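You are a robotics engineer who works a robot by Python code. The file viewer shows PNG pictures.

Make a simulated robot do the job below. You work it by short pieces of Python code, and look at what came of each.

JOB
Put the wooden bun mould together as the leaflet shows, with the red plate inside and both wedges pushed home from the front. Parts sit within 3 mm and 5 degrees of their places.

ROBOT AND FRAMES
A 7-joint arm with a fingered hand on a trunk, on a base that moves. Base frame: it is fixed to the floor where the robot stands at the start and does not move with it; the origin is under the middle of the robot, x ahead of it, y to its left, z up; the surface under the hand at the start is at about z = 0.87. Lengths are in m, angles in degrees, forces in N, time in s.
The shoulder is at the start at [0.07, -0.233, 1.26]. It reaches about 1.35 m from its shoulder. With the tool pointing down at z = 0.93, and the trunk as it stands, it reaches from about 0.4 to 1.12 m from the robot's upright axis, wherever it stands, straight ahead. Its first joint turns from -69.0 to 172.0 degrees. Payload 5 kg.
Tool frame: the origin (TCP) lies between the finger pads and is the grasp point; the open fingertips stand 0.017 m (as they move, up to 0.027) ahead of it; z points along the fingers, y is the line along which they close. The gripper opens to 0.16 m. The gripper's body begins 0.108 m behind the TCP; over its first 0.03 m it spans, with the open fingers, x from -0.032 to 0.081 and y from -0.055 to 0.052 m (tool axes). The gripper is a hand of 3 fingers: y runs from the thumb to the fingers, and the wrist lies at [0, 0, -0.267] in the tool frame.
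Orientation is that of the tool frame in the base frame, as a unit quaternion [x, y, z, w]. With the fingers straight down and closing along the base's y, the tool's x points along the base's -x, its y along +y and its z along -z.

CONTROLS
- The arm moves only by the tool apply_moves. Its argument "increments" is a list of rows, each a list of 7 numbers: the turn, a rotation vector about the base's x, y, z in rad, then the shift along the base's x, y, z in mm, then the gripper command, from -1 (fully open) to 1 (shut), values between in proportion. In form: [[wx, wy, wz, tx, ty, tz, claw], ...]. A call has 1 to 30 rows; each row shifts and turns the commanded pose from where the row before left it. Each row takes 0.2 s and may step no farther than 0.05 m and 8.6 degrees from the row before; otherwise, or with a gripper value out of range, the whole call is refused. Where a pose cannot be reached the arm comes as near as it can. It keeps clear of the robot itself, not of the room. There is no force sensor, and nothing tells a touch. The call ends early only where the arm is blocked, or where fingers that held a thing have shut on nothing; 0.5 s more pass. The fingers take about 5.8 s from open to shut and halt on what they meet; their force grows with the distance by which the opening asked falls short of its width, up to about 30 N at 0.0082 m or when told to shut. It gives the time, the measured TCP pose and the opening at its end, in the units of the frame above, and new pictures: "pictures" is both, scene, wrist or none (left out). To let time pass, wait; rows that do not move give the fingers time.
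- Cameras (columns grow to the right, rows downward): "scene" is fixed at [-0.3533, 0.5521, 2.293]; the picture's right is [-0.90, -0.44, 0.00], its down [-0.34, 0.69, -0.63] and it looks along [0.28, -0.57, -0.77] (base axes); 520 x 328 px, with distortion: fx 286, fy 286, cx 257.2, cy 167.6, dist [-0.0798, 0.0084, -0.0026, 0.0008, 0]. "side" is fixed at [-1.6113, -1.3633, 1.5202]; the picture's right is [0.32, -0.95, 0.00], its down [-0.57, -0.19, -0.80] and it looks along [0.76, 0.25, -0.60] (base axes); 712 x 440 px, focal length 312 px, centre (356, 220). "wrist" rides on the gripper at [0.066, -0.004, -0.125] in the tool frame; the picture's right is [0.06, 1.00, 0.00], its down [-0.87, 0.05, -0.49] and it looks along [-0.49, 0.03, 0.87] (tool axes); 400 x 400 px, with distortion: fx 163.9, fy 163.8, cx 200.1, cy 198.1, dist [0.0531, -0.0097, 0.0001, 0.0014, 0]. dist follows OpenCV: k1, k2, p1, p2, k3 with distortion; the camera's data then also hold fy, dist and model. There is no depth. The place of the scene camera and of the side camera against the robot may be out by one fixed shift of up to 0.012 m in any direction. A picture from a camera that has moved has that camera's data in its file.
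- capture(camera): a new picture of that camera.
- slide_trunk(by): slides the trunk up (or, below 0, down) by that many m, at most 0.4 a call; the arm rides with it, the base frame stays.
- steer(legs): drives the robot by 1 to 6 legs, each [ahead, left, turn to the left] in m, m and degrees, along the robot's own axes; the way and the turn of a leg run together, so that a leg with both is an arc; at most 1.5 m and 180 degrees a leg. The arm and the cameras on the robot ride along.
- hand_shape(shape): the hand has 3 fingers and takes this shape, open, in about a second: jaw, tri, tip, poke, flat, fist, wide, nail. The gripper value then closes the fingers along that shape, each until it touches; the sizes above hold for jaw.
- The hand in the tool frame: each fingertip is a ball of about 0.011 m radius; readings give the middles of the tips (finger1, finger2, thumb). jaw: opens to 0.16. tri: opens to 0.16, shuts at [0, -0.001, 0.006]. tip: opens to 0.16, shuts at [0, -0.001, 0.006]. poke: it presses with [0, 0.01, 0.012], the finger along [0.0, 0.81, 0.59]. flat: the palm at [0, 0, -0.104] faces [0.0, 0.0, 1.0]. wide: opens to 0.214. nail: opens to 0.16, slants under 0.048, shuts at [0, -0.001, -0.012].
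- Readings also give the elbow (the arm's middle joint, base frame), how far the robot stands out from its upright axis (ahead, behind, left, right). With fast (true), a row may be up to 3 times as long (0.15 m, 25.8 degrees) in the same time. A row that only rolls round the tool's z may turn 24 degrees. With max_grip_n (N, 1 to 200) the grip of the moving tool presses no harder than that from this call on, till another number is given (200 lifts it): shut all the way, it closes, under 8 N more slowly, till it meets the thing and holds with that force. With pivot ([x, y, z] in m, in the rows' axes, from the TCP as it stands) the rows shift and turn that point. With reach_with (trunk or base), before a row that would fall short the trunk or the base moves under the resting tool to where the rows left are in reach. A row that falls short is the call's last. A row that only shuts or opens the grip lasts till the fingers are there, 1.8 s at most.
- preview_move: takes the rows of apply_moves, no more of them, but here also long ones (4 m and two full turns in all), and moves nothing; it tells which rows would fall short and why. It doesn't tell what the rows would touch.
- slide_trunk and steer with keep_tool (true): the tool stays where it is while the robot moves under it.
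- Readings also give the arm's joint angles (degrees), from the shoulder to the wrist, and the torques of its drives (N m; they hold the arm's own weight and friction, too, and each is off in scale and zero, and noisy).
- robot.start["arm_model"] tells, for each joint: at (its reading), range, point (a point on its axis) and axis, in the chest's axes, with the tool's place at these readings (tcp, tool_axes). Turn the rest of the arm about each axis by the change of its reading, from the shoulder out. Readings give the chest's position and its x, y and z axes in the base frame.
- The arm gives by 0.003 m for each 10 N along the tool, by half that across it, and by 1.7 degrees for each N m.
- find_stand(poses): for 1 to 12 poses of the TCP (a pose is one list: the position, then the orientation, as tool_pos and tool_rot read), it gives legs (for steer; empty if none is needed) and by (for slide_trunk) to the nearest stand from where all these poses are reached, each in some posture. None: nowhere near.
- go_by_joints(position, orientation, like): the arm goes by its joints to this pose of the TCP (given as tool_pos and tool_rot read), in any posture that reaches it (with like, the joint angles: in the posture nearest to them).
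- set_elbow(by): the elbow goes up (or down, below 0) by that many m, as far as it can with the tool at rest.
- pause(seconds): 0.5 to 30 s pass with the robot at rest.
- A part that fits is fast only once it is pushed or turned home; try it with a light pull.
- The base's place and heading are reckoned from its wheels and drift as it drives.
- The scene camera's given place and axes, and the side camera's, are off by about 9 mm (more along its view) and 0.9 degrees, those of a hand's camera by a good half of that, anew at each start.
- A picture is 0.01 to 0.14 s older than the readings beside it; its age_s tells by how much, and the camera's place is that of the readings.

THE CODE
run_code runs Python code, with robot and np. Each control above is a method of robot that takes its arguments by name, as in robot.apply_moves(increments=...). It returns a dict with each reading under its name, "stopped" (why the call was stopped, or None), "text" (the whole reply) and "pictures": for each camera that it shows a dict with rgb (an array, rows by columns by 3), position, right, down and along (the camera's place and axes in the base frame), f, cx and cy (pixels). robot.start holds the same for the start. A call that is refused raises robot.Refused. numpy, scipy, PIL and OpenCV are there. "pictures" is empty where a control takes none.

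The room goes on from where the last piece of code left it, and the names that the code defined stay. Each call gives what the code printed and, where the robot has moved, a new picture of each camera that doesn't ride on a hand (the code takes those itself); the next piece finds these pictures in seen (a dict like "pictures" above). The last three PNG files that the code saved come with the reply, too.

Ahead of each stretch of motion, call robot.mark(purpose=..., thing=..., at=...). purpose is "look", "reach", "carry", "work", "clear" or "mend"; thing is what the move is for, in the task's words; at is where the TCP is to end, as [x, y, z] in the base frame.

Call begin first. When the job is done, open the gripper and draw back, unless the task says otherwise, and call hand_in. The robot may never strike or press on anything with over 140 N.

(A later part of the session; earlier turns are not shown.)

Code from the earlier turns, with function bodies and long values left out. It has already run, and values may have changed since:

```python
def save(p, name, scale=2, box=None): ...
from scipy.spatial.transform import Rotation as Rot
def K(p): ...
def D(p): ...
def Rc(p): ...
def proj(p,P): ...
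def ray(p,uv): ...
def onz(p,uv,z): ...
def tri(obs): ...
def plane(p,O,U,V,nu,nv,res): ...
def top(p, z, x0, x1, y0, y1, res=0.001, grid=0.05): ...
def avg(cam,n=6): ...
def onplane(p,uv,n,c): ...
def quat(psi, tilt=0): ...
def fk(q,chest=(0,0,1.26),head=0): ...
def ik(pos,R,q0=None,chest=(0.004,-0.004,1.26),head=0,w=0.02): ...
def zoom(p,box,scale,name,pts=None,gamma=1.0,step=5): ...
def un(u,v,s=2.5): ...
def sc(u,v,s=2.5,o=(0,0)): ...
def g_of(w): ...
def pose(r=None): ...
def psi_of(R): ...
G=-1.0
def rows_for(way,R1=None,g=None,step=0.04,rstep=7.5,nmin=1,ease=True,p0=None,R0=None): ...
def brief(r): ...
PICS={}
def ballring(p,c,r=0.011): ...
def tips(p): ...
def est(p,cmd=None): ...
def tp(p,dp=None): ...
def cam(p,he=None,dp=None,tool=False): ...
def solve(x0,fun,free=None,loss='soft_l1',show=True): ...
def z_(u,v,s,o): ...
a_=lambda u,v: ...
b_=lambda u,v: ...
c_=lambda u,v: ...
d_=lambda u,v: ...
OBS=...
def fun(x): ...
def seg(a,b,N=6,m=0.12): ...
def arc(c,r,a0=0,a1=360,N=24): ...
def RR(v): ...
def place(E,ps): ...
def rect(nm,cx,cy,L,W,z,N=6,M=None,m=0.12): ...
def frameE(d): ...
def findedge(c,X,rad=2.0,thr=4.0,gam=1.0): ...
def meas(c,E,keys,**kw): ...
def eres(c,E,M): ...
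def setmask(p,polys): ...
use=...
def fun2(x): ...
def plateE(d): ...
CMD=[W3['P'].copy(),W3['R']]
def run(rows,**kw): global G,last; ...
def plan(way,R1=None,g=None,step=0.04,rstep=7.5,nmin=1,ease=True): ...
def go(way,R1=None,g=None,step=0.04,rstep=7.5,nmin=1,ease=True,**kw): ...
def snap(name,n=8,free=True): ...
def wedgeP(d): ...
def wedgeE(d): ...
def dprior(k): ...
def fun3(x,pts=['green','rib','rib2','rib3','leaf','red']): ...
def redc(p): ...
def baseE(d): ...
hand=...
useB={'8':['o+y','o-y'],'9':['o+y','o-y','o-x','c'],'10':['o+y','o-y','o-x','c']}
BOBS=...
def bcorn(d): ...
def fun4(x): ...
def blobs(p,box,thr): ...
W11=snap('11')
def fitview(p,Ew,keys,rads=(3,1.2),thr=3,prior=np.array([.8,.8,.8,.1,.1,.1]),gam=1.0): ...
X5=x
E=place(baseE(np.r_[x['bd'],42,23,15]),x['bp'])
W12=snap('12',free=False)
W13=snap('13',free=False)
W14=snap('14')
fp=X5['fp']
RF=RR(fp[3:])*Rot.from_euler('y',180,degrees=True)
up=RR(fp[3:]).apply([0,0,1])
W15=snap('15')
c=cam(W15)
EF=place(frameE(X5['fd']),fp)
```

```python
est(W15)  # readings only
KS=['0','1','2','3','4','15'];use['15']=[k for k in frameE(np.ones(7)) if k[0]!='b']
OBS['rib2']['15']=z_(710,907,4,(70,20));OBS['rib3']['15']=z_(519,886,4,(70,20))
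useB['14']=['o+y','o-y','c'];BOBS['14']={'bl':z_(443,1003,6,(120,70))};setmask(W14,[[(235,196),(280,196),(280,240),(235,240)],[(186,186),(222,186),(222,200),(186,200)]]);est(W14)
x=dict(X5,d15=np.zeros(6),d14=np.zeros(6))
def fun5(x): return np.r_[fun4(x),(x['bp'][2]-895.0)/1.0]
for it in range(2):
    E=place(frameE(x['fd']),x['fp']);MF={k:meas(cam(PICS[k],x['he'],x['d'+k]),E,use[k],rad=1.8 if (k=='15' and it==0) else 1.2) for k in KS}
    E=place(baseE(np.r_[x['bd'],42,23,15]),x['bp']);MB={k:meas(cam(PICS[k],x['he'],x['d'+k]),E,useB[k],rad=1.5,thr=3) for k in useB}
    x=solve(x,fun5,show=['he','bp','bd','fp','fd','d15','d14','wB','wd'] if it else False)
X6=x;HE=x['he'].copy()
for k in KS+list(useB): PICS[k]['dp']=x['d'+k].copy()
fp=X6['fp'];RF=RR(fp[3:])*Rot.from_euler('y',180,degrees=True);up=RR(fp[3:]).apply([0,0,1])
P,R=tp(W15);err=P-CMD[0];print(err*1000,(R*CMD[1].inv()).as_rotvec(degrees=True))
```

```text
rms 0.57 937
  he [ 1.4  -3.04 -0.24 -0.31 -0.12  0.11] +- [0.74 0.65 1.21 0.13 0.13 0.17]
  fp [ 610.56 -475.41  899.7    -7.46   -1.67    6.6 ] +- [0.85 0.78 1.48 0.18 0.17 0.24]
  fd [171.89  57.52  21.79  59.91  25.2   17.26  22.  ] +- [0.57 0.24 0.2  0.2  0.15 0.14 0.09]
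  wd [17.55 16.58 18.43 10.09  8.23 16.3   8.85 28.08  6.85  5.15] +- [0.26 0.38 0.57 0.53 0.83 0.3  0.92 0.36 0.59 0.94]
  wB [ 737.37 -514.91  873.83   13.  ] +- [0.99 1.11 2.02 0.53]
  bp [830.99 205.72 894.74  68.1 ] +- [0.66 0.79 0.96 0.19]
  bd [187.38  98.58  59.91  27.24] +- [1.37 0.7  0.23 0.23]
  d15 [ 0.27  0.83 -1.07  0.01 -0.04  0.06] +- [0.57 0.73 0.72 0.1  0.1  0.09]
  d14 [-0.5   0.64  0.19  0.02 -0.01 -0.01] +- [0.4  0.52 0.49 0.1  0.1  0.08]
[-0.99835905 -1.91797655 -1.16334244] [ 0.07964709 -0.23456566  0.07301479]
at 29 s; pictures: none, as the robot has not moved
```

```python
tgt=fp[:3]/1000-0.002*up-np.array([-0.001,-0.0016,-0.0005])
go([tgt],RF,g_of(0.067),step=0.016)
W16=snap('16',free=False);EF=place(frameE(X6['fd']),fp)
FK=[k for k in EF if k[0] in 'nfc']+['o+x','o-x']
fitview(W16,EF,FK,prior=np.array([1.5,1.5,1.5,.15,.15,.15]));P,R=tp(W16);rel_=R.inv().apply(fp[:3]/1000-P)*1000;print('frame in tool',rel_)
zoom(cam(W16),(70,20,330,290),4,'a.png',pts=list(EF.values()))
if np.abs(rel_-[0,0,-2]).max()<2.5:
    run([[0,0,0,0,0,0,g_of(0.045)]],max_grip_n=18)
    W17=snap('17',free=False);zoom(cam(W17),(70,20,330,290),4,'b.png')
```

```text
stopped None t 29.7 pos [ 0.6113 -0.4742  0.8987] psi -7.34 zaxis [ 0.0432  0.1133 -0.9926] w 0.0677
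  q [125.1, 78.8, -130.9, 109.1, -76.6, 8.2, 36.1] tq [27.43, -23.75, 21.24, 1.19, 0.55, 0.01, -0.49] tips [[0.0151, 0.0439, 0.0051], [-0.0154, 0.0434, 0.0057], [0.0005, -0.046, 0.0049]] trunk [-0.65, 0.29] elbow [0.1938, -0.6569, 1.318]
  cmd [ 0.6116 -0.4736  0.8982] meas-cmd [-0.34 -0.61  0.48  0.18  0.01  0.13]
  snap 16 mean reading - cmd [-0.26 -0.9   0.41]
rms 0.82 92
  d [ 0.05 -0.15  0.27  0.    0.02  0.11] +- [0.06 0.07 0.13 0.14 0.1  0.08]
frame in tool [ 0.75470332 -0.77910316 -0.9280939 ]
stopped None t 31.0 pos [ 0.6113 -0.4743  0.8988] psi -7.45 zaxis [ 0.0435  0.1172 -0.9922] w 0.0535
  q [125.1, 78.9, -130.9, 109.1, -76.6, 8.2, 36.1] tq [27.23, -24.45, 21.62, 1.84, 0.43, 0.25, -0.48] tips [[0.0154, 0.038, 0.006], [-0.0156, 0.0376, 0.0064], [-0.0002, -0.0367, 0.0039]] trunk [-0.65, 0.29] elbow [0.1938, -0.6569, 1.318]
  cmd [ 0.6116 -0.4736  0.8982] meas-cmd [-0.34 -0.71  0.58  0.41  0.    0.02]
  snap 17 mean reading - cmd [-0.29 -0.95  0.45]
at 31 s; pictures: scene, side, a.png, b.png
```

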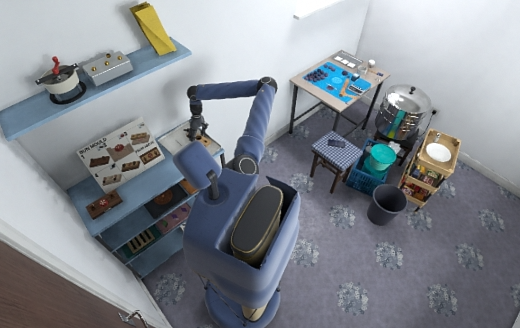

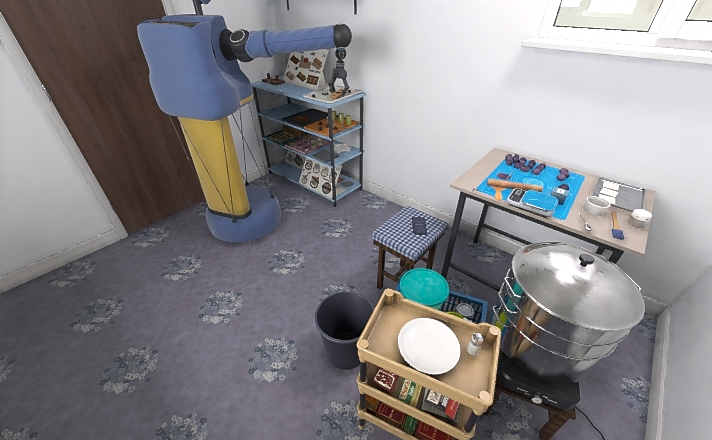

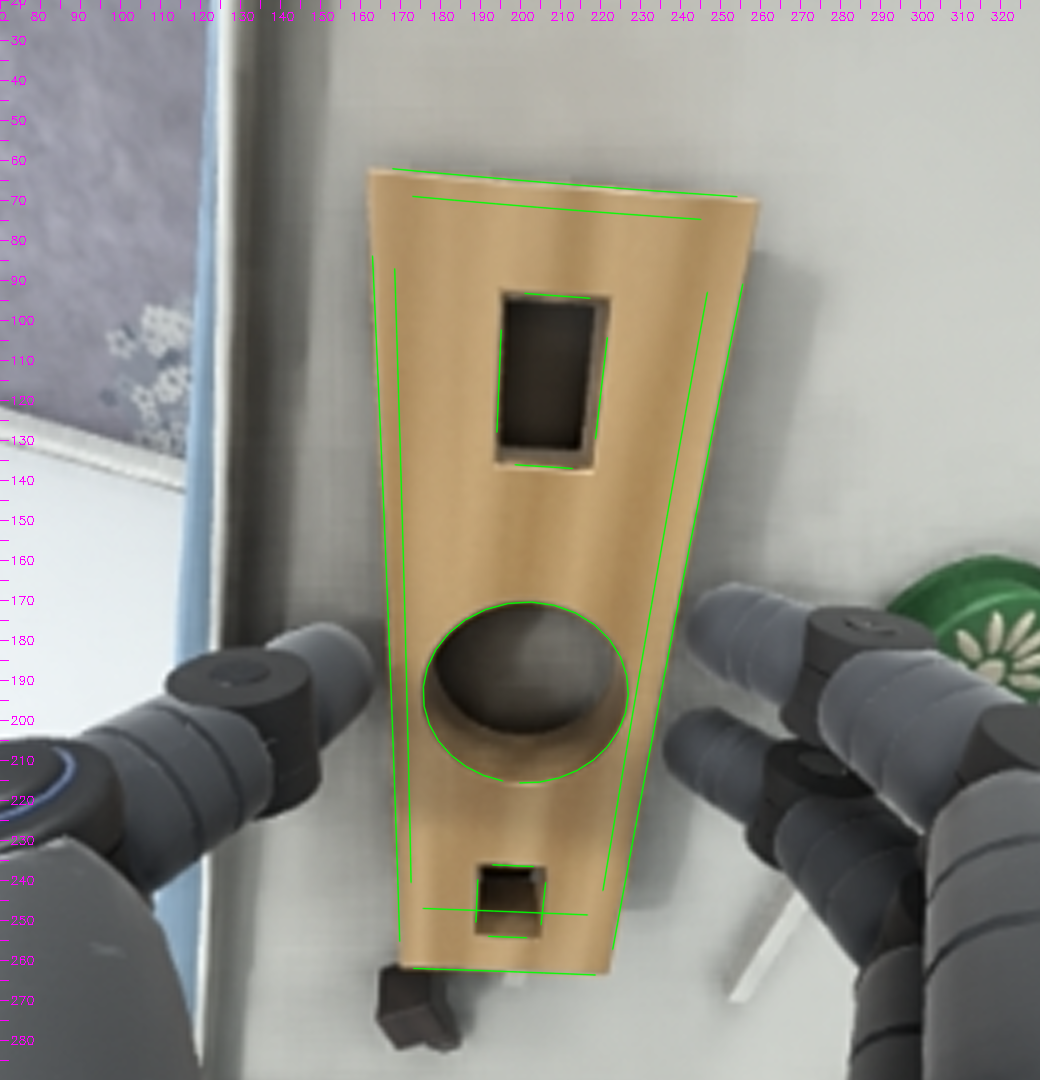

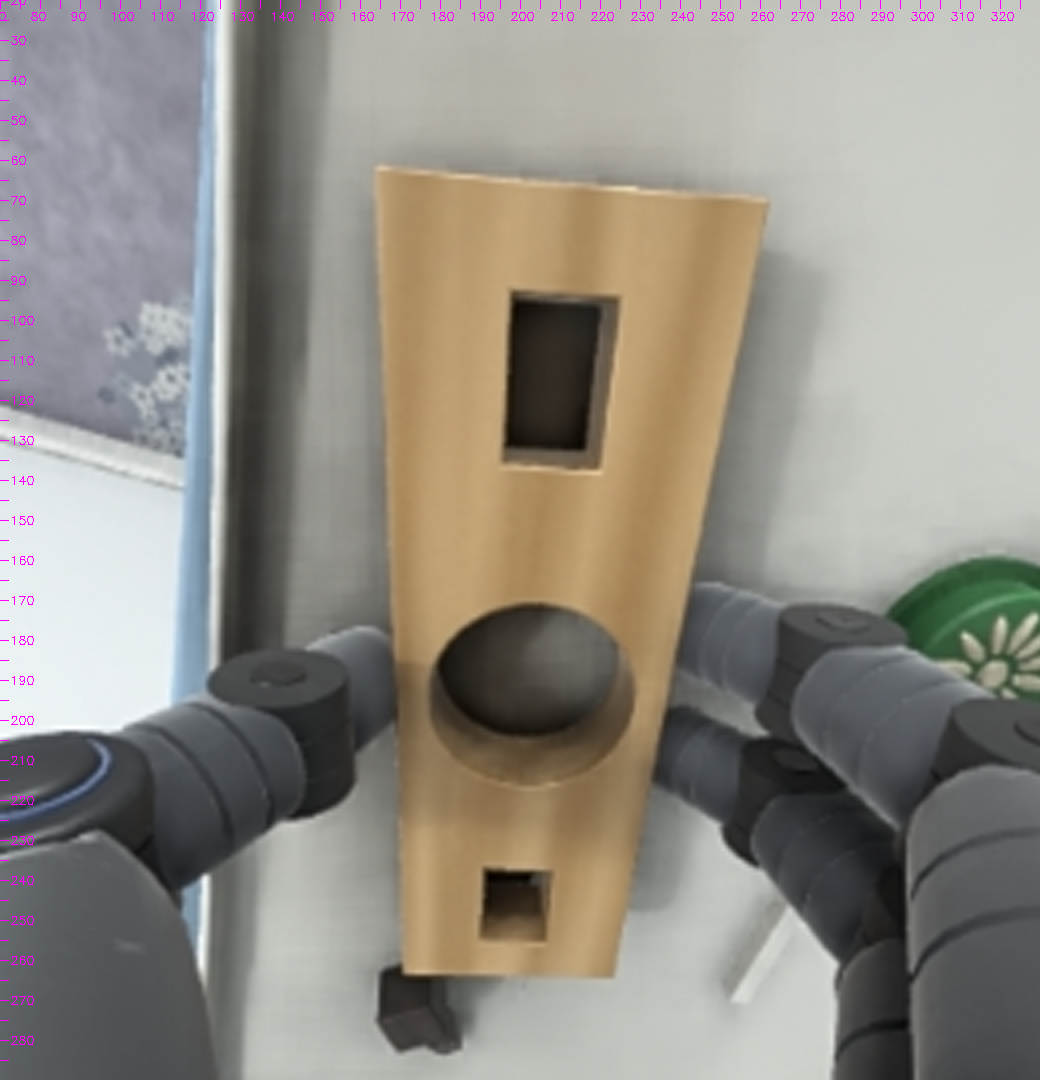

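```python
bp=X6['bp']
robot.mark(purpose='carry',thing='wooden frame of the bun mould',at=[0.831,0.206,0.916])
go([CMD[0]+[0,0,0.02],[0.61,-0.455,0.95]],Rot.from_rotvec(0.5*(quat(-7)*CMD[1].inv()).as_rotvec())*CMD[1],step=0.016)
W18=snap('18')
FLIP=Rot.from_euler('y',180,degrees=True)
def camh(p):
    # camera in a hand-fixed frame: x = -tool x, y = tool y, z up
    q=dict(p,P=np.zeros(3),R=FLIP,dp=np.zeros(6));return cam(q)
def fit_inhand(p,Ef,keys,x0,rads=(3,1.2),prior=np.array([5,5,5,3,3,3.]),thr=3,gam=1.0):
    c=camh(p);x={'h':np.array(x0,float)}
    for rad in rads:
        M=meas(c,place(Ef,x['h']),keys,rad=rad,thr=thr,gam=gam)
        x=solve(x,lambda x:np.r_[(x['h']-x0)/prior,eres(c,place(Ef,x['h']),M)/0.4],show=rad==rads[-1])
    return x['h']
FK=[k for k in EF if k[0] in 'onfc']
h17=fit_inhand(W17,frameE(X6['fd']),FK,[-0.5,1,1,0,0,0]);h18=fit_inhand(W18,frameE(X6['fd']),FK,h17)
if np.abs(h18-h17).max()<3:
    go([[0.615,-0.25,0.988],[0.71,0,0.995],[0.79,0.14,0.99],[0.831,0.2057,0.978]],quat(68.1),step=0.04)
    W19=snap('19');h19=fit_inhand(W19,frameE(X6['fd']),FK,h18)
    EB=place(baseE(np.r_[X6['bd'],42,23,15]),bp)
    zoom(cam(W19),(90,40,320,290),4.4,'a.png',pts=list(EB.values()),gamma=0.7)
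    zoom(cam(W19),(180,80,240,150),14,'b.png',gamma=0.6)
```

```text
stopped None t 32.5 pos [ 0.6099 -0.4564  0.95  ] psi -7.02 zaxis [ 0.0197  0.0609 -0.998 ] w 0.0535
  q [128.9, 75.9, -129.6, 111.6, -82.5, 9.5, 40.2] tq [28.06, -24.67, 23.19, -0.35, 0.23, 0.13, -0.2] tips [[0.0154, 0.038, 0.006], [-0.0156, 0.0376, 0.0064], [-0.0002, -0.0367, 0.0039]] trunk [-0.65, 0.29] elbow [0.214, -0.6499, 1.3475]
  cmd [ 0.61  -0.455  0.95 ] meas-cmd [-0.1  -1.4   0.    0.32  0.1   0.2 ]
  snap 18 mean reading - cmd [ 0.83 -0.73 -0.04]
rms 0.71 124
  h [-0.87  0.54  2.05 -0.21 -0.39 -1.56] +- [0.06 0.06 0.13 0.06 0.13 0.43]
rms 0.86 122
  h [-0.42  0.56  1.57 -0.18 -0.25 -1.03] +- [0.07 0.06 0.15 0.06 0.14 0.47]
stopped None t 36.8 pos [0.8311 0.2041 0.9772] psi 67.82 zaxis [-0.005   0.0039 -1.    ] w 0.0535
  q [113.8, 6.1, -119.0, 83.9, -66.2, 26.2, 9.3] tq [57.76, 5.75, 18.45, -6.19, 0.09, 0.33, -0.25] tips [[0.0152, 0.0366, 0.006], [-0.0156, 0.0376, 0.0064], [-0.0002, -0.0367, 0.0039]] trunk [-0.65, 0.29] elbow [0.593, -0.1411, 1.4698]
  cmd [0.831  0.2057 0.978 ] meas-cmd [ 0.1  -1.6  -0.8   0.22  0.29 -0.27]
  snap 19 mean reading - cmd [-0.16 -1.85 -0.58]
rms 0.85 124
  h [-0.47  0.6   1.58 -0.15 -0.39 -1.29] +- [0.07 0.06 0.14 0.06 0.15 0.45]
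at 37 s; pictures: scene, side, a.png, b.png
```

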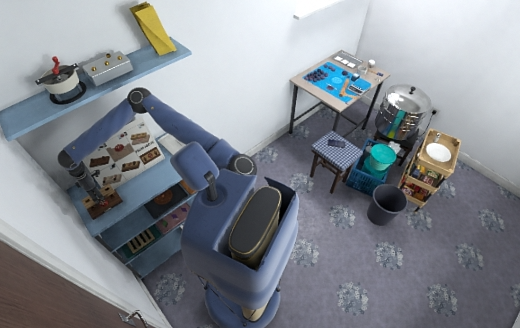

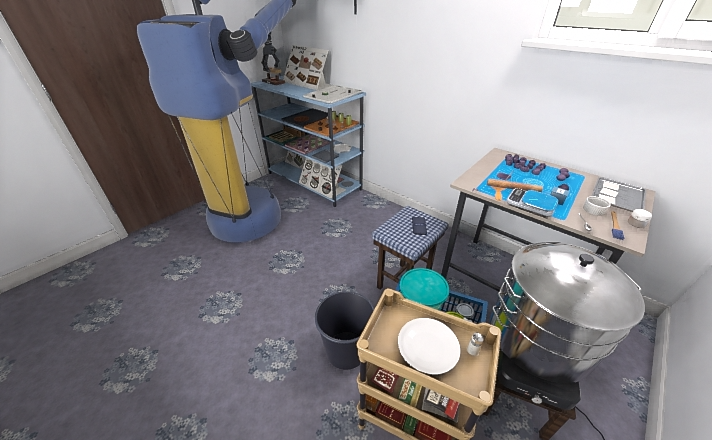

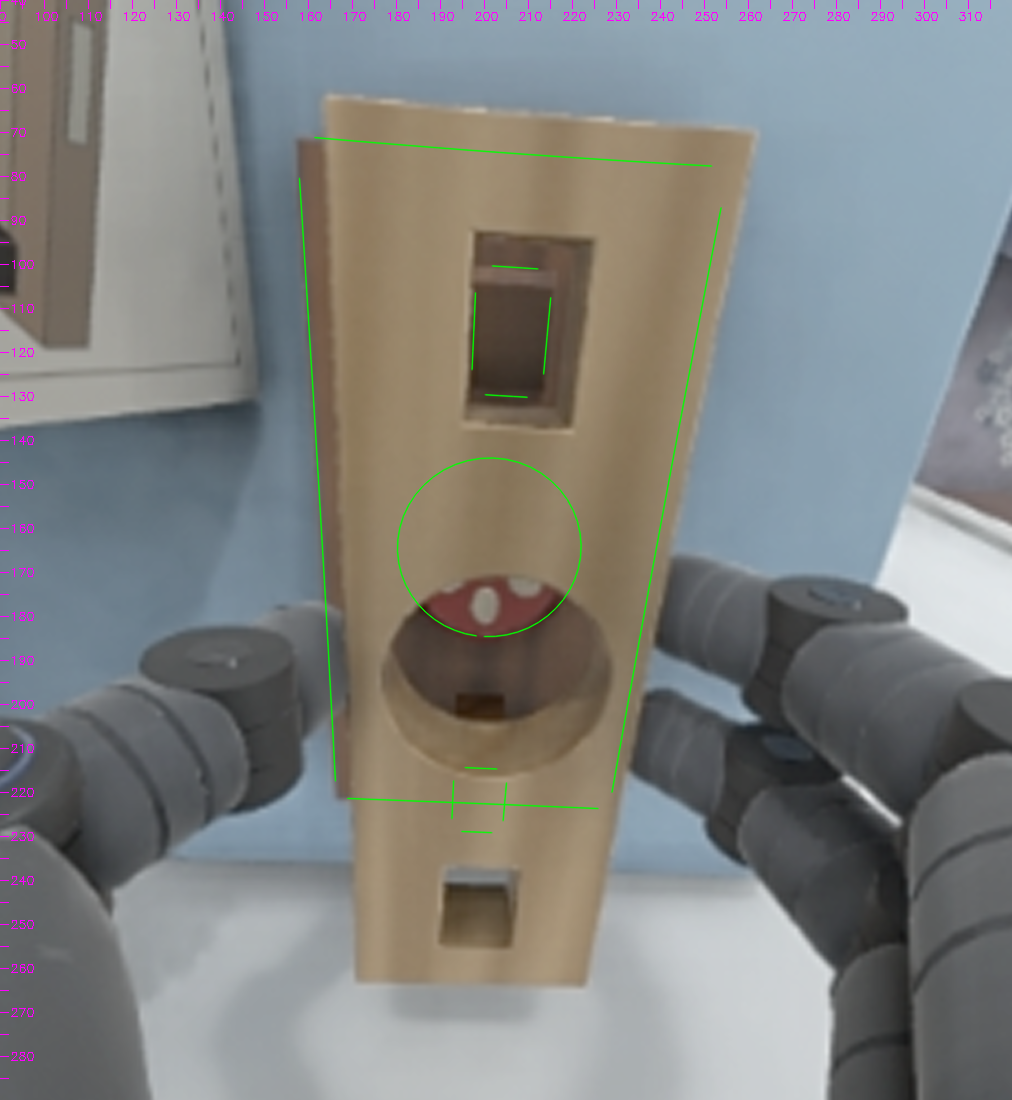

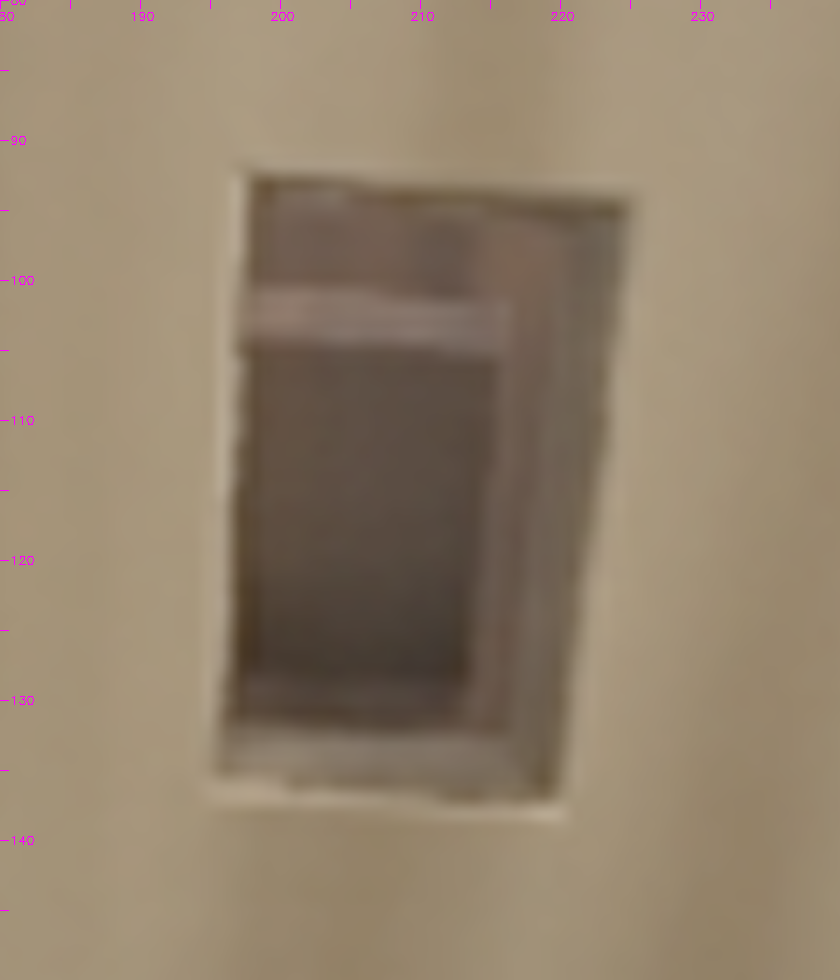

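```python
def postE(S,d):
    ph,pl,pw,pt,ch=d;E={}
    for nm,cx in(('n',-S),('f',S)):
        E.update(rect(nm+'t',cx,0,pt,pw,ph,6,6,.18));E.update(rect(nm+'c',cx,0,pl,pw,ph-ch,6,6,.18));E.update(rect(nm+'g',cx,0,pl,pw,0,6,6,.2))
        for sx in(-1,1):
            for sy in(-1,1): E[nm+'v%+d%+d'%(sx,sy)]=seg([cx+sx*pl/2,sy*pw/2,0],[cx+sx*pl/2,sy*pw/2,ph-ch],10,0.06)
    return E
useP={'9':['nt-x','nc-x','nt-y','nt+x'],'10':['nt-x','nc-x','nt-y','nt+x','fv-1+1','fv-1-1','fc-x','ft+y','ft-y','ft+x','fg-x'],'11':['nt-x','nc-x','nt-y','nt+x','fv-1+1','fv-1-1','fc-x','ft+y','ft-y','ft+x','fg-x'],'14':['nt-y','nt+x','fv-1-1','fc-x','ft+y','ft-y','ft+x','fg-x'],'8':['ft+y','ft-y','ft+x']}
xp={'pd':np.array([43.5,24,16,18,3.]),'S':np.array([59.9]),'pp':bp.copy()}
for it in range(3):
    E=place(postE(xp['S'][0],xp['pd']),xp['pp']);MP={k:meas(cam(PICS[k]),E,useP[k],rad=[2.2,1.5,1.0][it],thr=1.5) for k in useP}
    xp=solve(xp,lambda x:np.concatenate([eres(cam(PICS[k]),place(postE(x['S'][0],x['pd']),x['pp']),MP[k])/0.4 for k in useP]+[[(x['pp'][2]-bp[2])/0.3]]),show=it==2)
EP=place(postE(xp['S'][0],xp['pd']),xp['pp'])
a=zoom(cam(W11),(150,80,215,155),8,None,gamma=0.6,pts=[v for k,v in EP.items() if k[1] in 'tc'])
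b=zoom(cam(W11),(185,210,250,285),8,None,gamma=0.6,pts=[v for k,v in EP.items() if k in useP['11']])
save(np.hstack([a,b]),'a.png',1)
est(W19);setmask(W19,[[(185,203),(215,203),(215,240),(185,240)]])
EA=dict(EB,**EP)
EA['bx-']=place({'a':seg([-X6['bd'][0]/2,-X6['bd'][1]/2+1.5,0],[-X6['bd'][0]/2,-X6['bd'][1]/2+4.5,0],3,0)},bp)['a']
M=fitview(W19,EA,['o-y','bx-','nt-x','nc-x','nt+y','nt+x','fg-x','fv-1+1','fv-1-1'],rads=(1.8,1.0),thr=1.5,prior=np.array([1,1,1,.12,.12,.25]))
print({k:eres(cam(W19),EA,{k:m}).mean().round(2) for k,m in M.items()})
def inworld(p,h):
    P,R=tp(p);Rh=R*FLIP.inv();return P+Rh.apply(h[:3]/1000),Rh*RR(h[3:])
def inbase(p,h,pp):
    P,R=inworld(p,h);Rb=RR([pp[3],0,0]);return Rb.inv().apply(P*1000-pp[:3]).round(2),(Rb.inv()*R).as_euler('ZYX',degrees=True).round(2),Rb.inv().apply(P*1000+R.apply([0,0,-21.8])-pp[:3]).round(2)
print(inbase(W19,h19,xp['pp']),tp(W19)[0]-CMD[0])
Eh=place(dict(frameE(X6['fd']),**rect('nb',-59.9,0,25.6,17.6,-21.8),**rect('fb',59.9,0,25.6,17.6,-21.8),cb=arc([0,0,-21.8],22,-80,80,20)),h19)
a=zoom(camh(W19),(170,85,235,260),6,None,gamma=0.6,pts=list(Eh.values()))
b=zoom(cam(W19),(170,85,235,260),6,None,gamma=0.6,pts=[EA[k] for k in M]+[EA['nt-y']])
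save(np.hstack([a,b]),'b.png',1)
```

```text
rms 0.56 234
  pd [44.29 23.96 15.94 18.66  3.01] +- [0.27 0.16 0.12 0.11 0.21]
  S [59.51] +- [0.15]
  pp [830.86 205.6  894.84  68.06] +- [0.11 0.15 0.3  0.05]
rms 0.56 69
  d [-0.22  0.21 -0.17 -0.01 -0.05 -0.05] +- [0.18 0.12 0.38 0.1  0.12 0.09]
{'o-y': np.float64(0.09), 'bx-': np.float64(0.12), 'nt-x': np.float64(0.05), 'nc-x': np.float64(0.0), 'nt+y': np.float64(-0.12), 'nt+x': np.float64(-0.08), 'fg-x': np.float64(-0.07), 'fv-1+1': np.float64(-0.15), 'fv-1-1': np.float64(0.07)}
(array([-1.99,  0.3 , 83.99]), array([-0.38, -0.42, -1.05]), array([-1.83, -0.1 , 62.2 ])) [-0.00043663 -0.00161353 -0.00074493]
at 37 s; pictures: a.png, b.png
```

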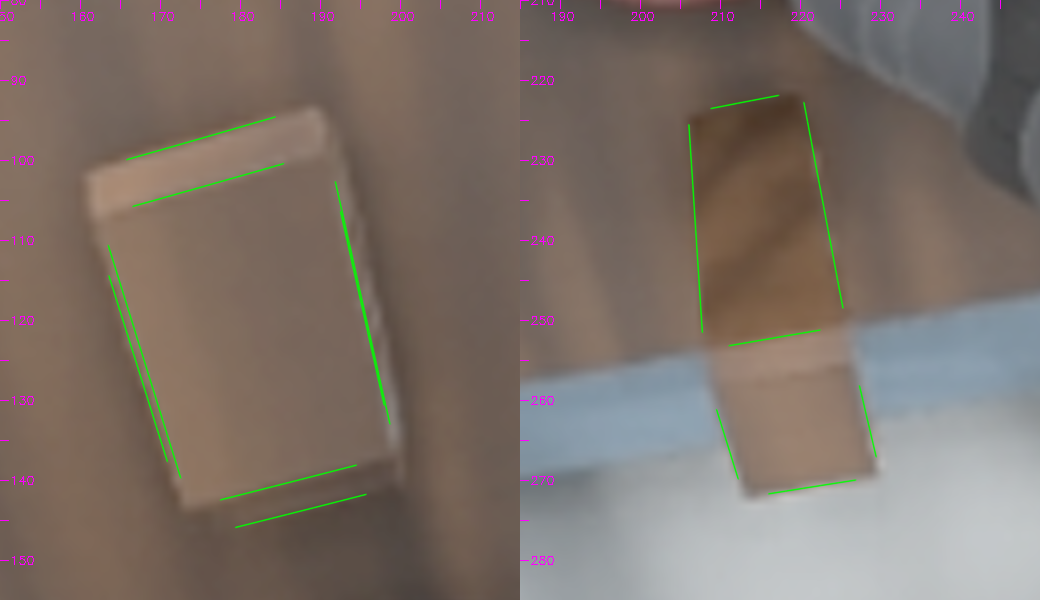

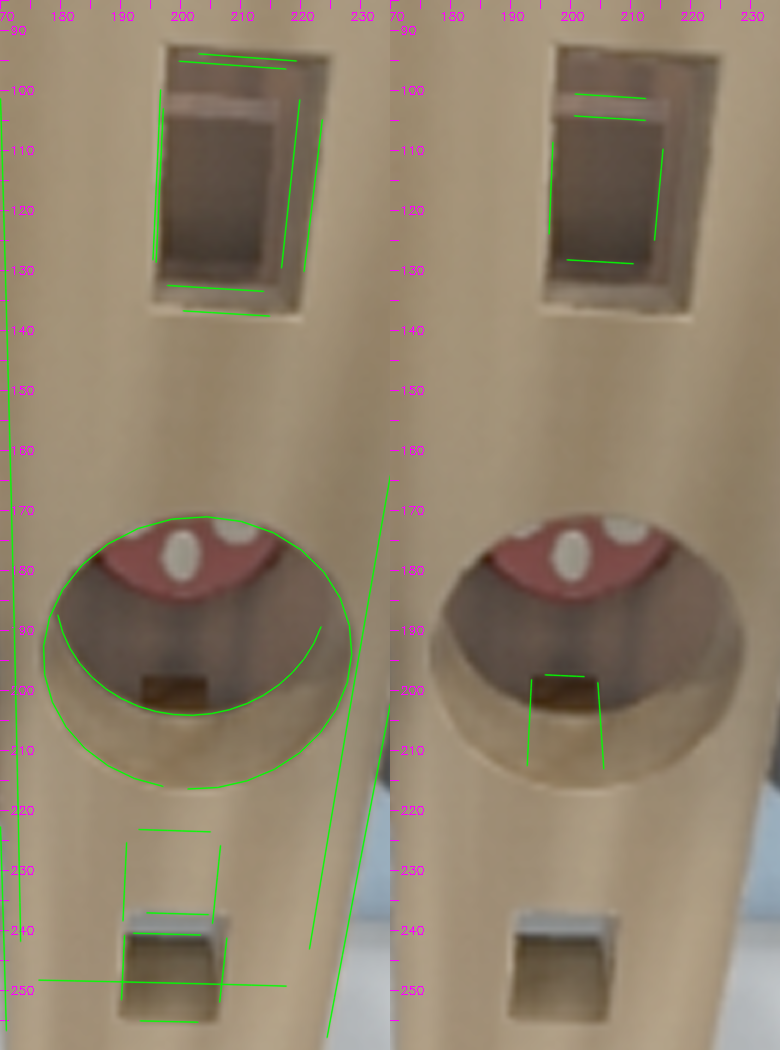

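```python
def frameE2(d):
    L,W,H,S,ml,mw,r=d
    return dict(frameE(d),**rect('nb',-S,0,ml,mw,-H,6,4,.2),**rect('fb',S,0,ml,mw,-H,6,4,.2),cb=arc([0,0,-H],r,-70,70,14))
FK2=FK+['nb+y','nb+x','fb+x','cb']
fd=X6['fd'].copy();fd[4:6]=[26.2,18.4]
V={'17':W17,'18':W18,'19':W19};xx={'fd':fd,'h17':h17,'h19':h19}
hh=lambda x,k:x['h17'] if k=='17' else x['h19']
for it in range(2):
    MM={k:meas(camh(p),place(frameE2(xx['fd']),hh(xx,k)),FK2,rad=1.2,thr=1.5) for k,p in V.items()}
    xx=solve(xx,lambda x:np.concatenate([eres(camh(p),place(frameE2(x['fd']),hh(x,k)),MM[k])/0.4 for k,p in V.items()]+[[(x['fd'][3]-59.7)/0.05]]),show=it==1)
fd=xx['fd'];h19=xx['h19'];pp=xp['pp'];print(inbase(W19,h19,pp))
def corr(p,h,dz):
    # commanded pose which puts the held frame on the base's axis, its top dz mm over the base top
    Pf,Rf=inworld(p,h);P,R=tp(p);dR=RR([pp[3],0,0])*Rf.inv()
    Pn=(pp[:3]+[0,0,dz])/1000+dR.apply(P-Pf)
    return CMD[0]+Pn-P,dR*CMD[1]
Pn,Rn=corr(W19,h19,44.3+3.5+fd[2]);print(Pn,(Rn*CMD[1].inv()).as_rotvec(degrees=True))
go([Pn],Rn,step=0.008)
W20=snap('20',free=False);setmask(W20,[[(185,203),(215,203),(215,240),(185,240)]])
zoom(cam(W20),(120,50,280,270),5,'a.png',gamma=0.6,pts=[EA[k] for k in M]+[EA['nt-y'],EA['c']])
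zoom(cam(W20),(180,80,240,150),14,'b.png',gamma=0.6)
```

```text
rms 0.72 421
  fd [170.16  57.31  21.47  59.7   25.23  17.19  21.89] +- [0.22 0.12 0.17 0.05 0.1  0.08 0.05]
  h17 [-1.35  0.49  2.98 -0.2  -0.27 -1.58] +- [0.09 0.05 0.2  0.05 0.14 0.28]
  h19 [-1.15  0.53  2.69 -0.18 -0.33 -1.44] +- [0.08 0.04 0.19 0.04 0.1  0.2 ]
(array([-2.67,  0.23, 85.1 ]), array([-0.41, -0.36, -1.2 ]), array([-2.53, -0.22, 63.31]))
[0.8321469  0.20809726 0.96214802] [0.117532   1.2476021  0.41680912]
stopped None t 37.9 pos [0.8339 0.2073 0.9607] psi 68.56 zaxis [-0.0267  0.0036 -0.9996] w 0.0535
  q [112.4, 5.3, -119.5, 82.1, -66.1, 27.0, 7.7] tq [57.96, 6.0, 16.99, -6.02, -0.12, 0.09, -0.37] tips [[0.0152, 0.0366, 0.006], [-0.0156, 0.0376, 0.0064], [-0.0002, -0.0367, 0.0039]] trunk [-0.65, 0.29] elbow [0.5968, -0.1334, 1.4602]
  cmd [0.8321 0.2081 0.9621] meas-cmd [ 1.75 -0.8  -1.45  0.09  0.28  0.04]
  snap 20 mean reading - cmd [ 1.67 -0.41 -1.01]
at 38 s; pictures: scene, side, a.png, b.png
```

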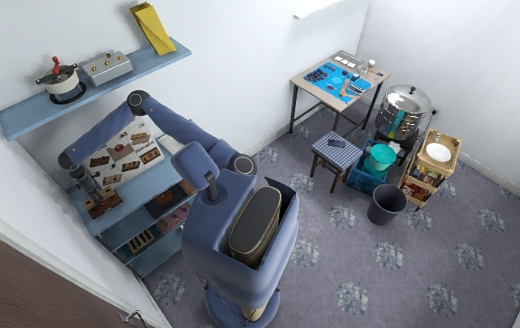

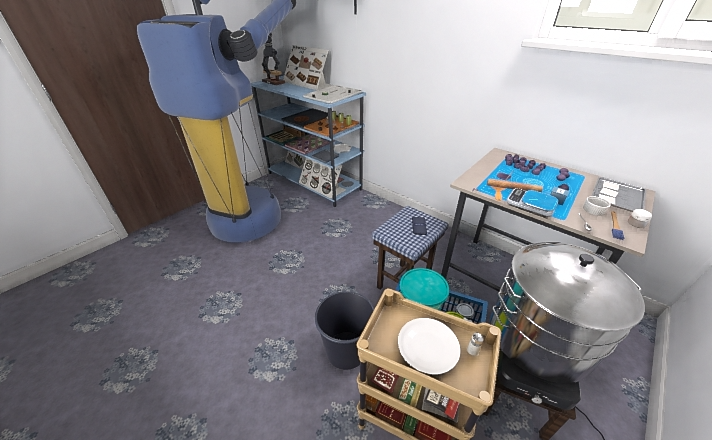

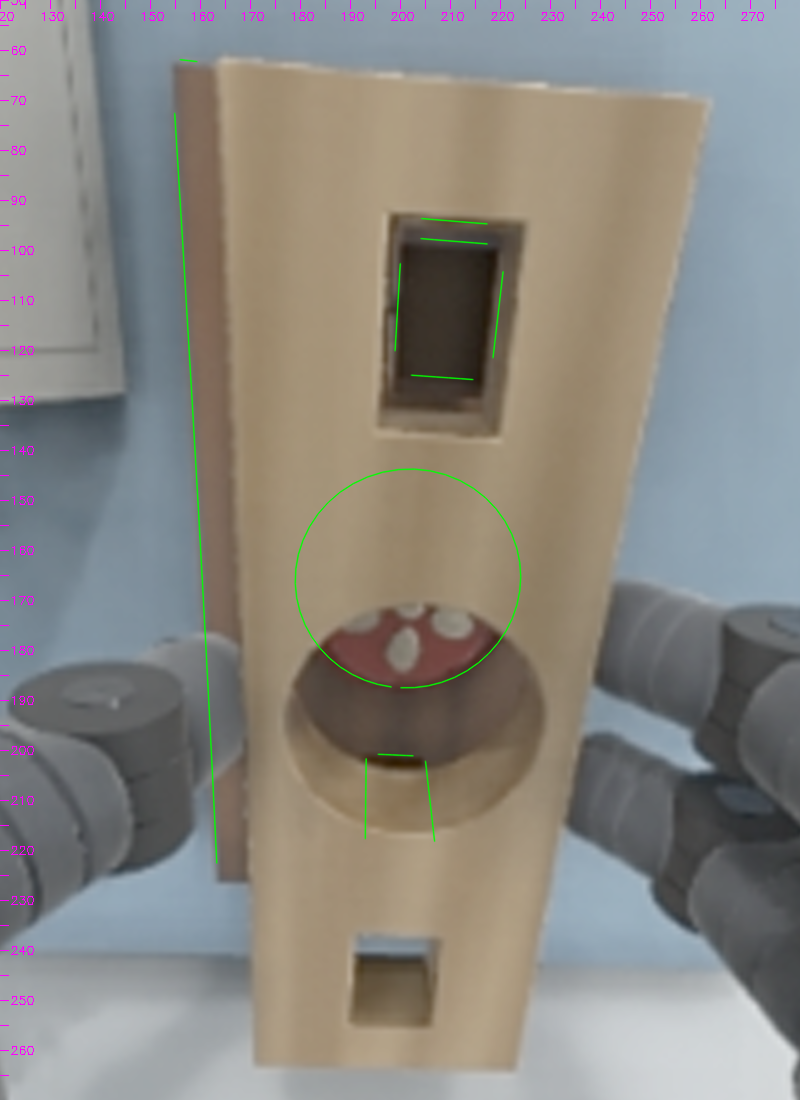

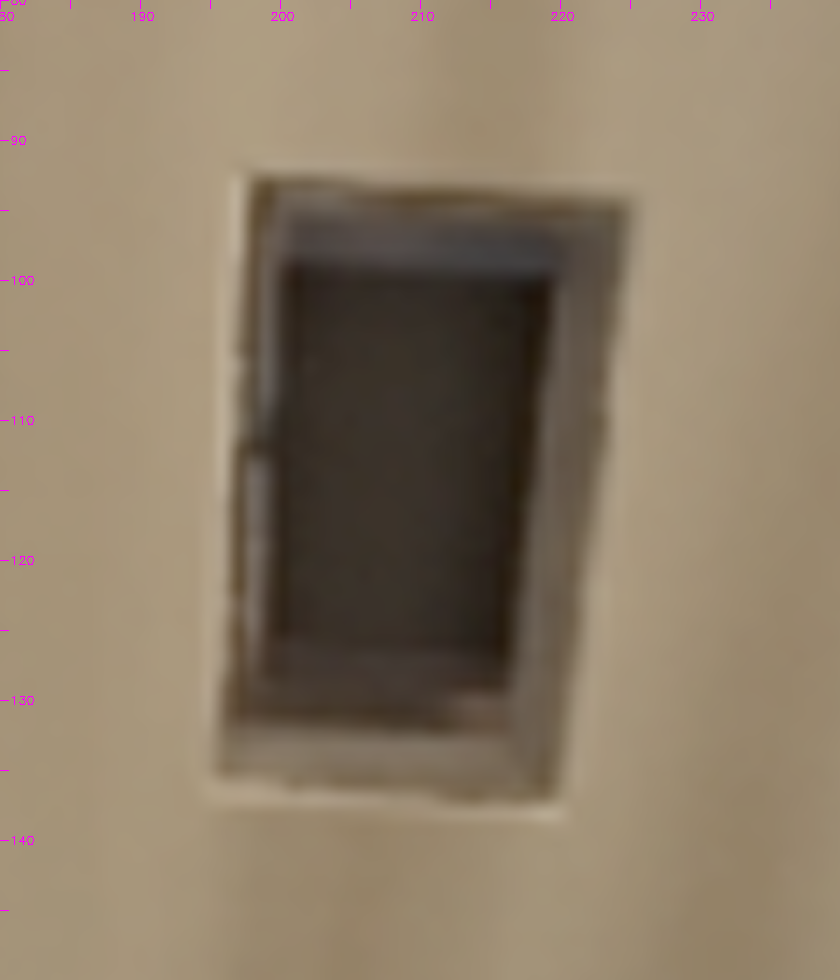

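```python
EA['bx+']=place({'a':seg([X6['bd'][0]/2,-X6['bd'][1]/2+2,0],[X6['bd'][0]/2,-X6['bd'][1]/2+6,0],3,0)},bp)['a']
M=fitview(W20,EA,['o-y','bx-','bx+','nt-x','nt-y','nt+x','fg-x','fv-1+1','fv-1-1'],rads=(1.5,1.0),thr=1.5,prior=np.array([1,1,1,.12,.12,.25]))
print({k:eres(cam(W20),EA,{k:m}).mean().round(2) for k,m in M.items()})
print(inbase(W20,h19,pp),tp(W20)[0]-CMD[0])
Eh=place(frameE2(fd),h19)
im=zoom(camh(W20),(180,80,240,150),14,None,gamma=0.6,pts=[v for k,v in Eh.items() if k[:2]=='nb'])
save(im,'a.png',1)
# far petal as a check on the heading
b14=blobs(W14,(188,166,220,196),85);print(b14)
for p in (W19,W20):
    b=blobs(p,(194,173,206,187),85);print(b,[onz(cam(p),q[0],0.905) for q in b])
print([onz(cam(W14),q[0],0.905) for q in b14])
```

```text
rms 0.58 59
  d [-0.59 -0.53  0.22  0.06 -0.02  0.21] +- [0.15 0.11 0.34 0.1  0.11 0.1 ]
{'o-y': np.float64(-0.02), 'bx-': np.float64(-0.01), 'bx+': np.float64(0.33), 'nt-x': np.float64(0.09), 'nt-y': np.float64(0.05), 'nt+x': np.float64(-0.16), 'fg-x': np.float64(-0.08), 'fv-1+1': np.float64(-0.03), 'fv-1-1': np.float64(-0.81)}
(array([ 1.18, -1.17, 69.22]), array([0.54, 0.01, 0.  ]), array([ 1.18, -1.17, 47.42])) [ 0.00108033 -0.00094356 -0.00079743]
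[(array([206.64, 173.61]), np.float64(40.265625)), (array([196.09, 177.13]), np.float64(36.46875)), (array([212.72, 181.67]), np.float64(40.53125)), (array([196.51, 186.83]), np.float64(40.671875)), (array([206.33, 189.61]), np.float64(38.8125))]
[(array([200.14, 177.42]), np.float64(31.703125))] [array([0.83579592, 0.21647877, 0.905     ])]
[] []
[array([0.82135423, 0.20010271, 0.905     ]), array([0.83433844, 0.19482559, 0.905     ]), array([0.82261878, 0.21366662, 0.905     ]), array([0.84302806, 0.20525345, 0.905     ]), array([0.83610252, 0.21688919, 0.905     ])]
at 38 s; pictures: a.png
```

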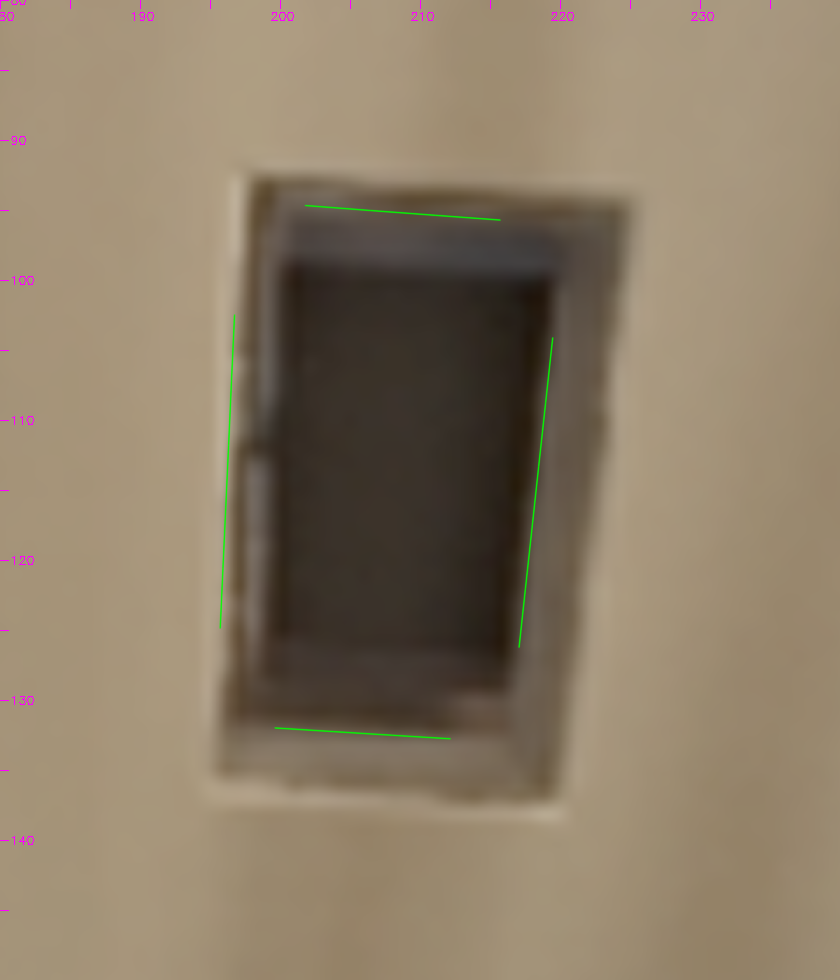

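```python
Rb=RR([pp[3],0,0])
def nudge(d,yaw=0,N=1,g=None,**kw):
    v=Rb.apply(d)/N
    return run([[0,0,np.radians(yaw)/N,*v,G if g is None else g]]*N,**kw)
nudge([-0.9,1.15,-1.2],-0.4)
def checkframe(nm,keys=['o-y','bx-','bx+','nt-x','nt-y','nt+y','nt+x','fg-x']):
    p=snap(nm,free=False)
    h=fit_inhand(p,frameE2(fd),FK2,h19,rads=(1.2,),thr=1.5)
    M=fitview(p,EA,keys,rads=(1.8,1.0),thr=1.5,prior=np.array([1,1,1,.12,.12,.25]))
    print({k:eres(cam(p),EA,{k:m}).mean().round(2) for k,m in M.items()})
    print('frame in base',inbase(p,h,pp),(tp(p)[0]-CMD[0])*1000)
    a=zoom(cam(p),(150,50,250,270),4.5,None,gamma=0.6,pts=[EA[k] for k in M])
    b=zoom(cam(p),(188,84,233,150),15,None,gamma=0.6)
    save(np.hstack([a,b]),'a.png',1);return p
W21=checkframe('21')
```

```text
stopped None t 38.4 pos [0.8317 0.208  0.9608] psi 68.08 zaxis [-0.0278  0.0054 -0.9996] w 0.0535
  q [112.3, 5.5, -119.3, 82.3, -66.1, 26.8, 8.3] tq [58.41, 4.77, 17.99, -7.46, -0.02, 0.3, -0.34] tips [[0.0152, 0.0366, 0.006], [-0.0156, 0.0376, 0.0064], [-0.0002, -0.0367, 0.0039]] trunk [-0.65, 0.29] elbow [0.5962, -0.1354, 1.4571]
  cmd [0.8307 0.2077 0.9609] meas-cmd [ 0.96  0.31 -0.15  0.19  0.34 -0.04]
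  snap 21 mean reading - cmd [ 1.78 -0.34  0.2 ]
rms 0.66 151
  h [-1.19  0.57  2.82 -0.16 -0.24 -1.38] +- [0.06 0.05 0.13 0.05 0.12 0.28]
rms 0.66 63
  d [-1.02 -0.06 -0.03  0.02  0.05  0.23] +- [0.16 0.11 0.31 0.09 0.12 0.11]
{'o-y': np.float64(-0.06), 'bx-': np.float64(0.02), 'bx+': np.float64(-0.05), 'nt-x': np.float64(0.08), 'nt-y': np.float64(0.36), 'nt+y': np.float64(-0.27), 'nt+x': np.float64(-0.19), 'fg-x': np.float64(0.05)}
frame in base (array([ 0.63,  0.52, 69.11]), array([0.1 , 0.07, 0.22]), array([ 0.61,  0.61, 47.31])) [ 0.75828813 -0.40228494  0.16551336]
at 38 s; pictures: scene, side, a.png
```

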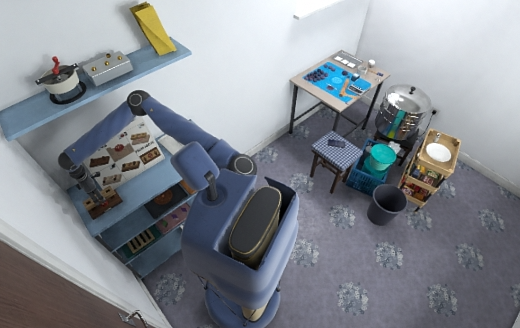

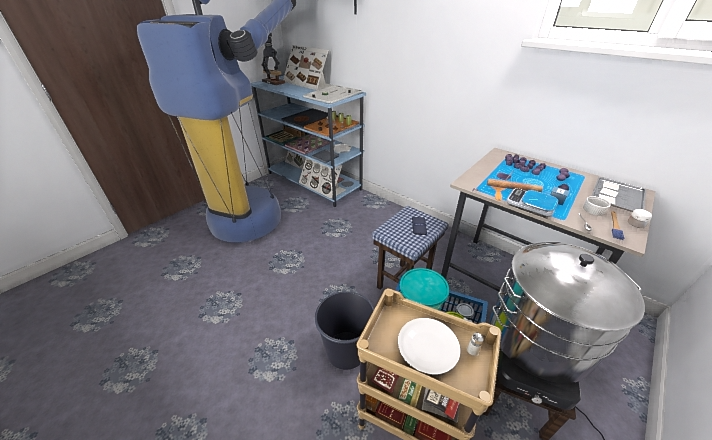

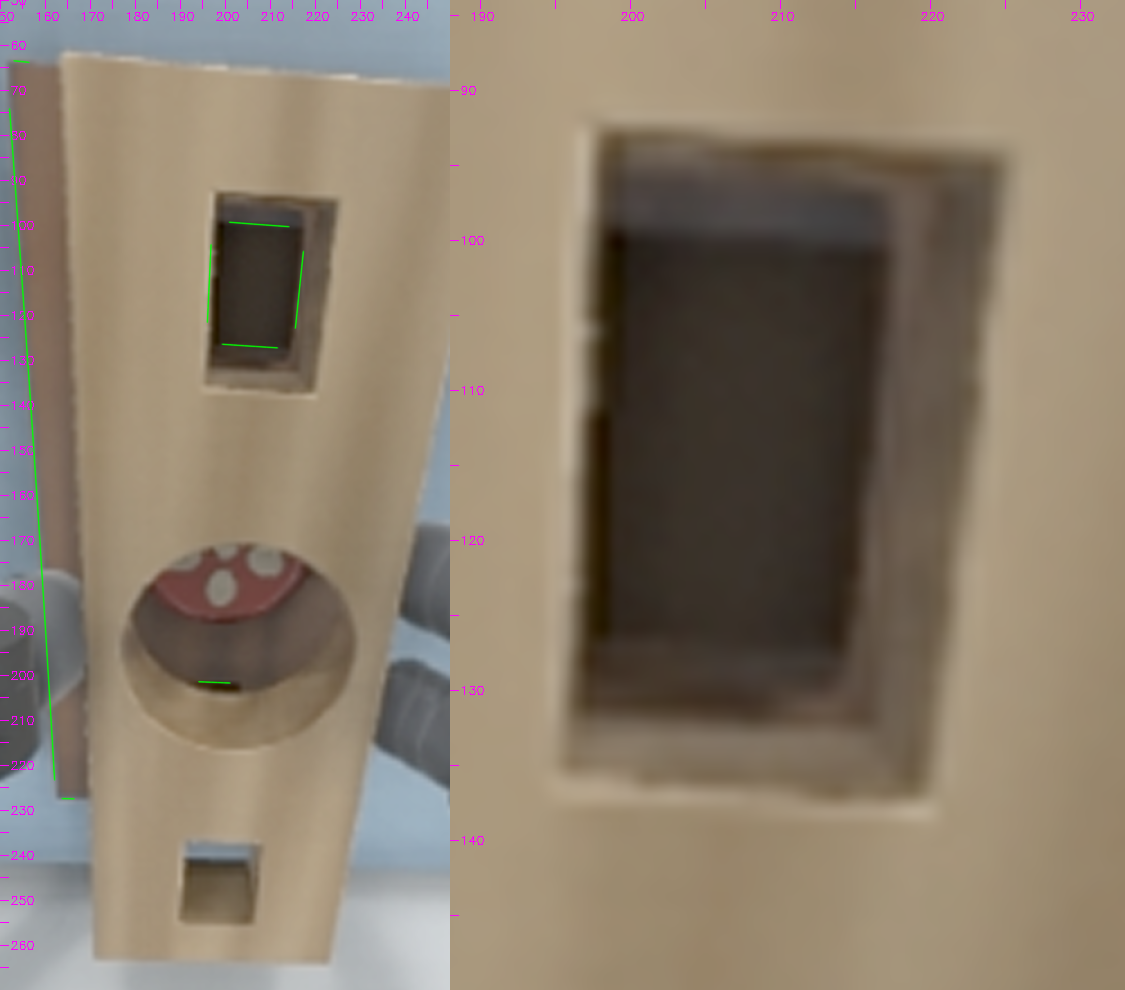

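```python
run([[0,0,0,*Rb.apply(d),G] for d in ([-0.4,-0.45,-1.5],[0,0,-2],[0,0,-2],[0,0,-2.5])])
W22=checkframe('22',['o-y','bx-','bx+','nt-x','nt+y','nt+x'])
```

```text
stopped None t 39.6 pos [0.8321 0.2066 0.952 ] psi 68.15 zaxis [-0.0294  0.0042 -0.9996] w 0.0534
  q [111.8, 5.5, -119.5, 82.3, -65.9, 26.3, 8.4] tq [57.95, 5.9, 18.37, -4.32, -0.05, -0.05, -0.36] tips [[0.0152, 0.0366, 0.006], [-0.0156, 0.0376, 0.0064], [-0.0002, -0.0367, 0.0039]] trunk [-0.65, 0.29] elbow [0.5982, -0.1337, 1.4498]
  cmd [0.831  0.2072 0.9529] meas-cmd [ 1.09 -0.55 -0.95  0.12  0.44  0.03]
  snap 22 mean reading - cmd [ 1.66 -0.97 -0.6 ]
rms 0.73 151
  h [-1.2   0.58  2.8  -0.13 -0.38 -1.7 ] +- [0.06 0.05 0.13 0.05 0.13 0.29]
rms 0.57 46
  d [-0.99  0.67  0.83 -0.04 -0.02  0.06] +- [0.14 0.11 0.38 0.1  0.11 0.1 ]
{'o-y': np.float64(0.01), 'bx-': np.float64(-0.0), 'bx+': np.float64(-0.02), 'nt-x': np.float64(0.06), 'nt+y': np.float64(-0.11), 'nt+x': np.float64(-0.27)}
frame in base (array([ 0.28,  0.21, 61.16]), array([-0.01,  0.05, -0.15]), array([ 0.27,  0.15, 39.36])) [ 0.66381811 -0.30209682  0.22830418]
at 40 s; pictures: scene, side, a.png
```

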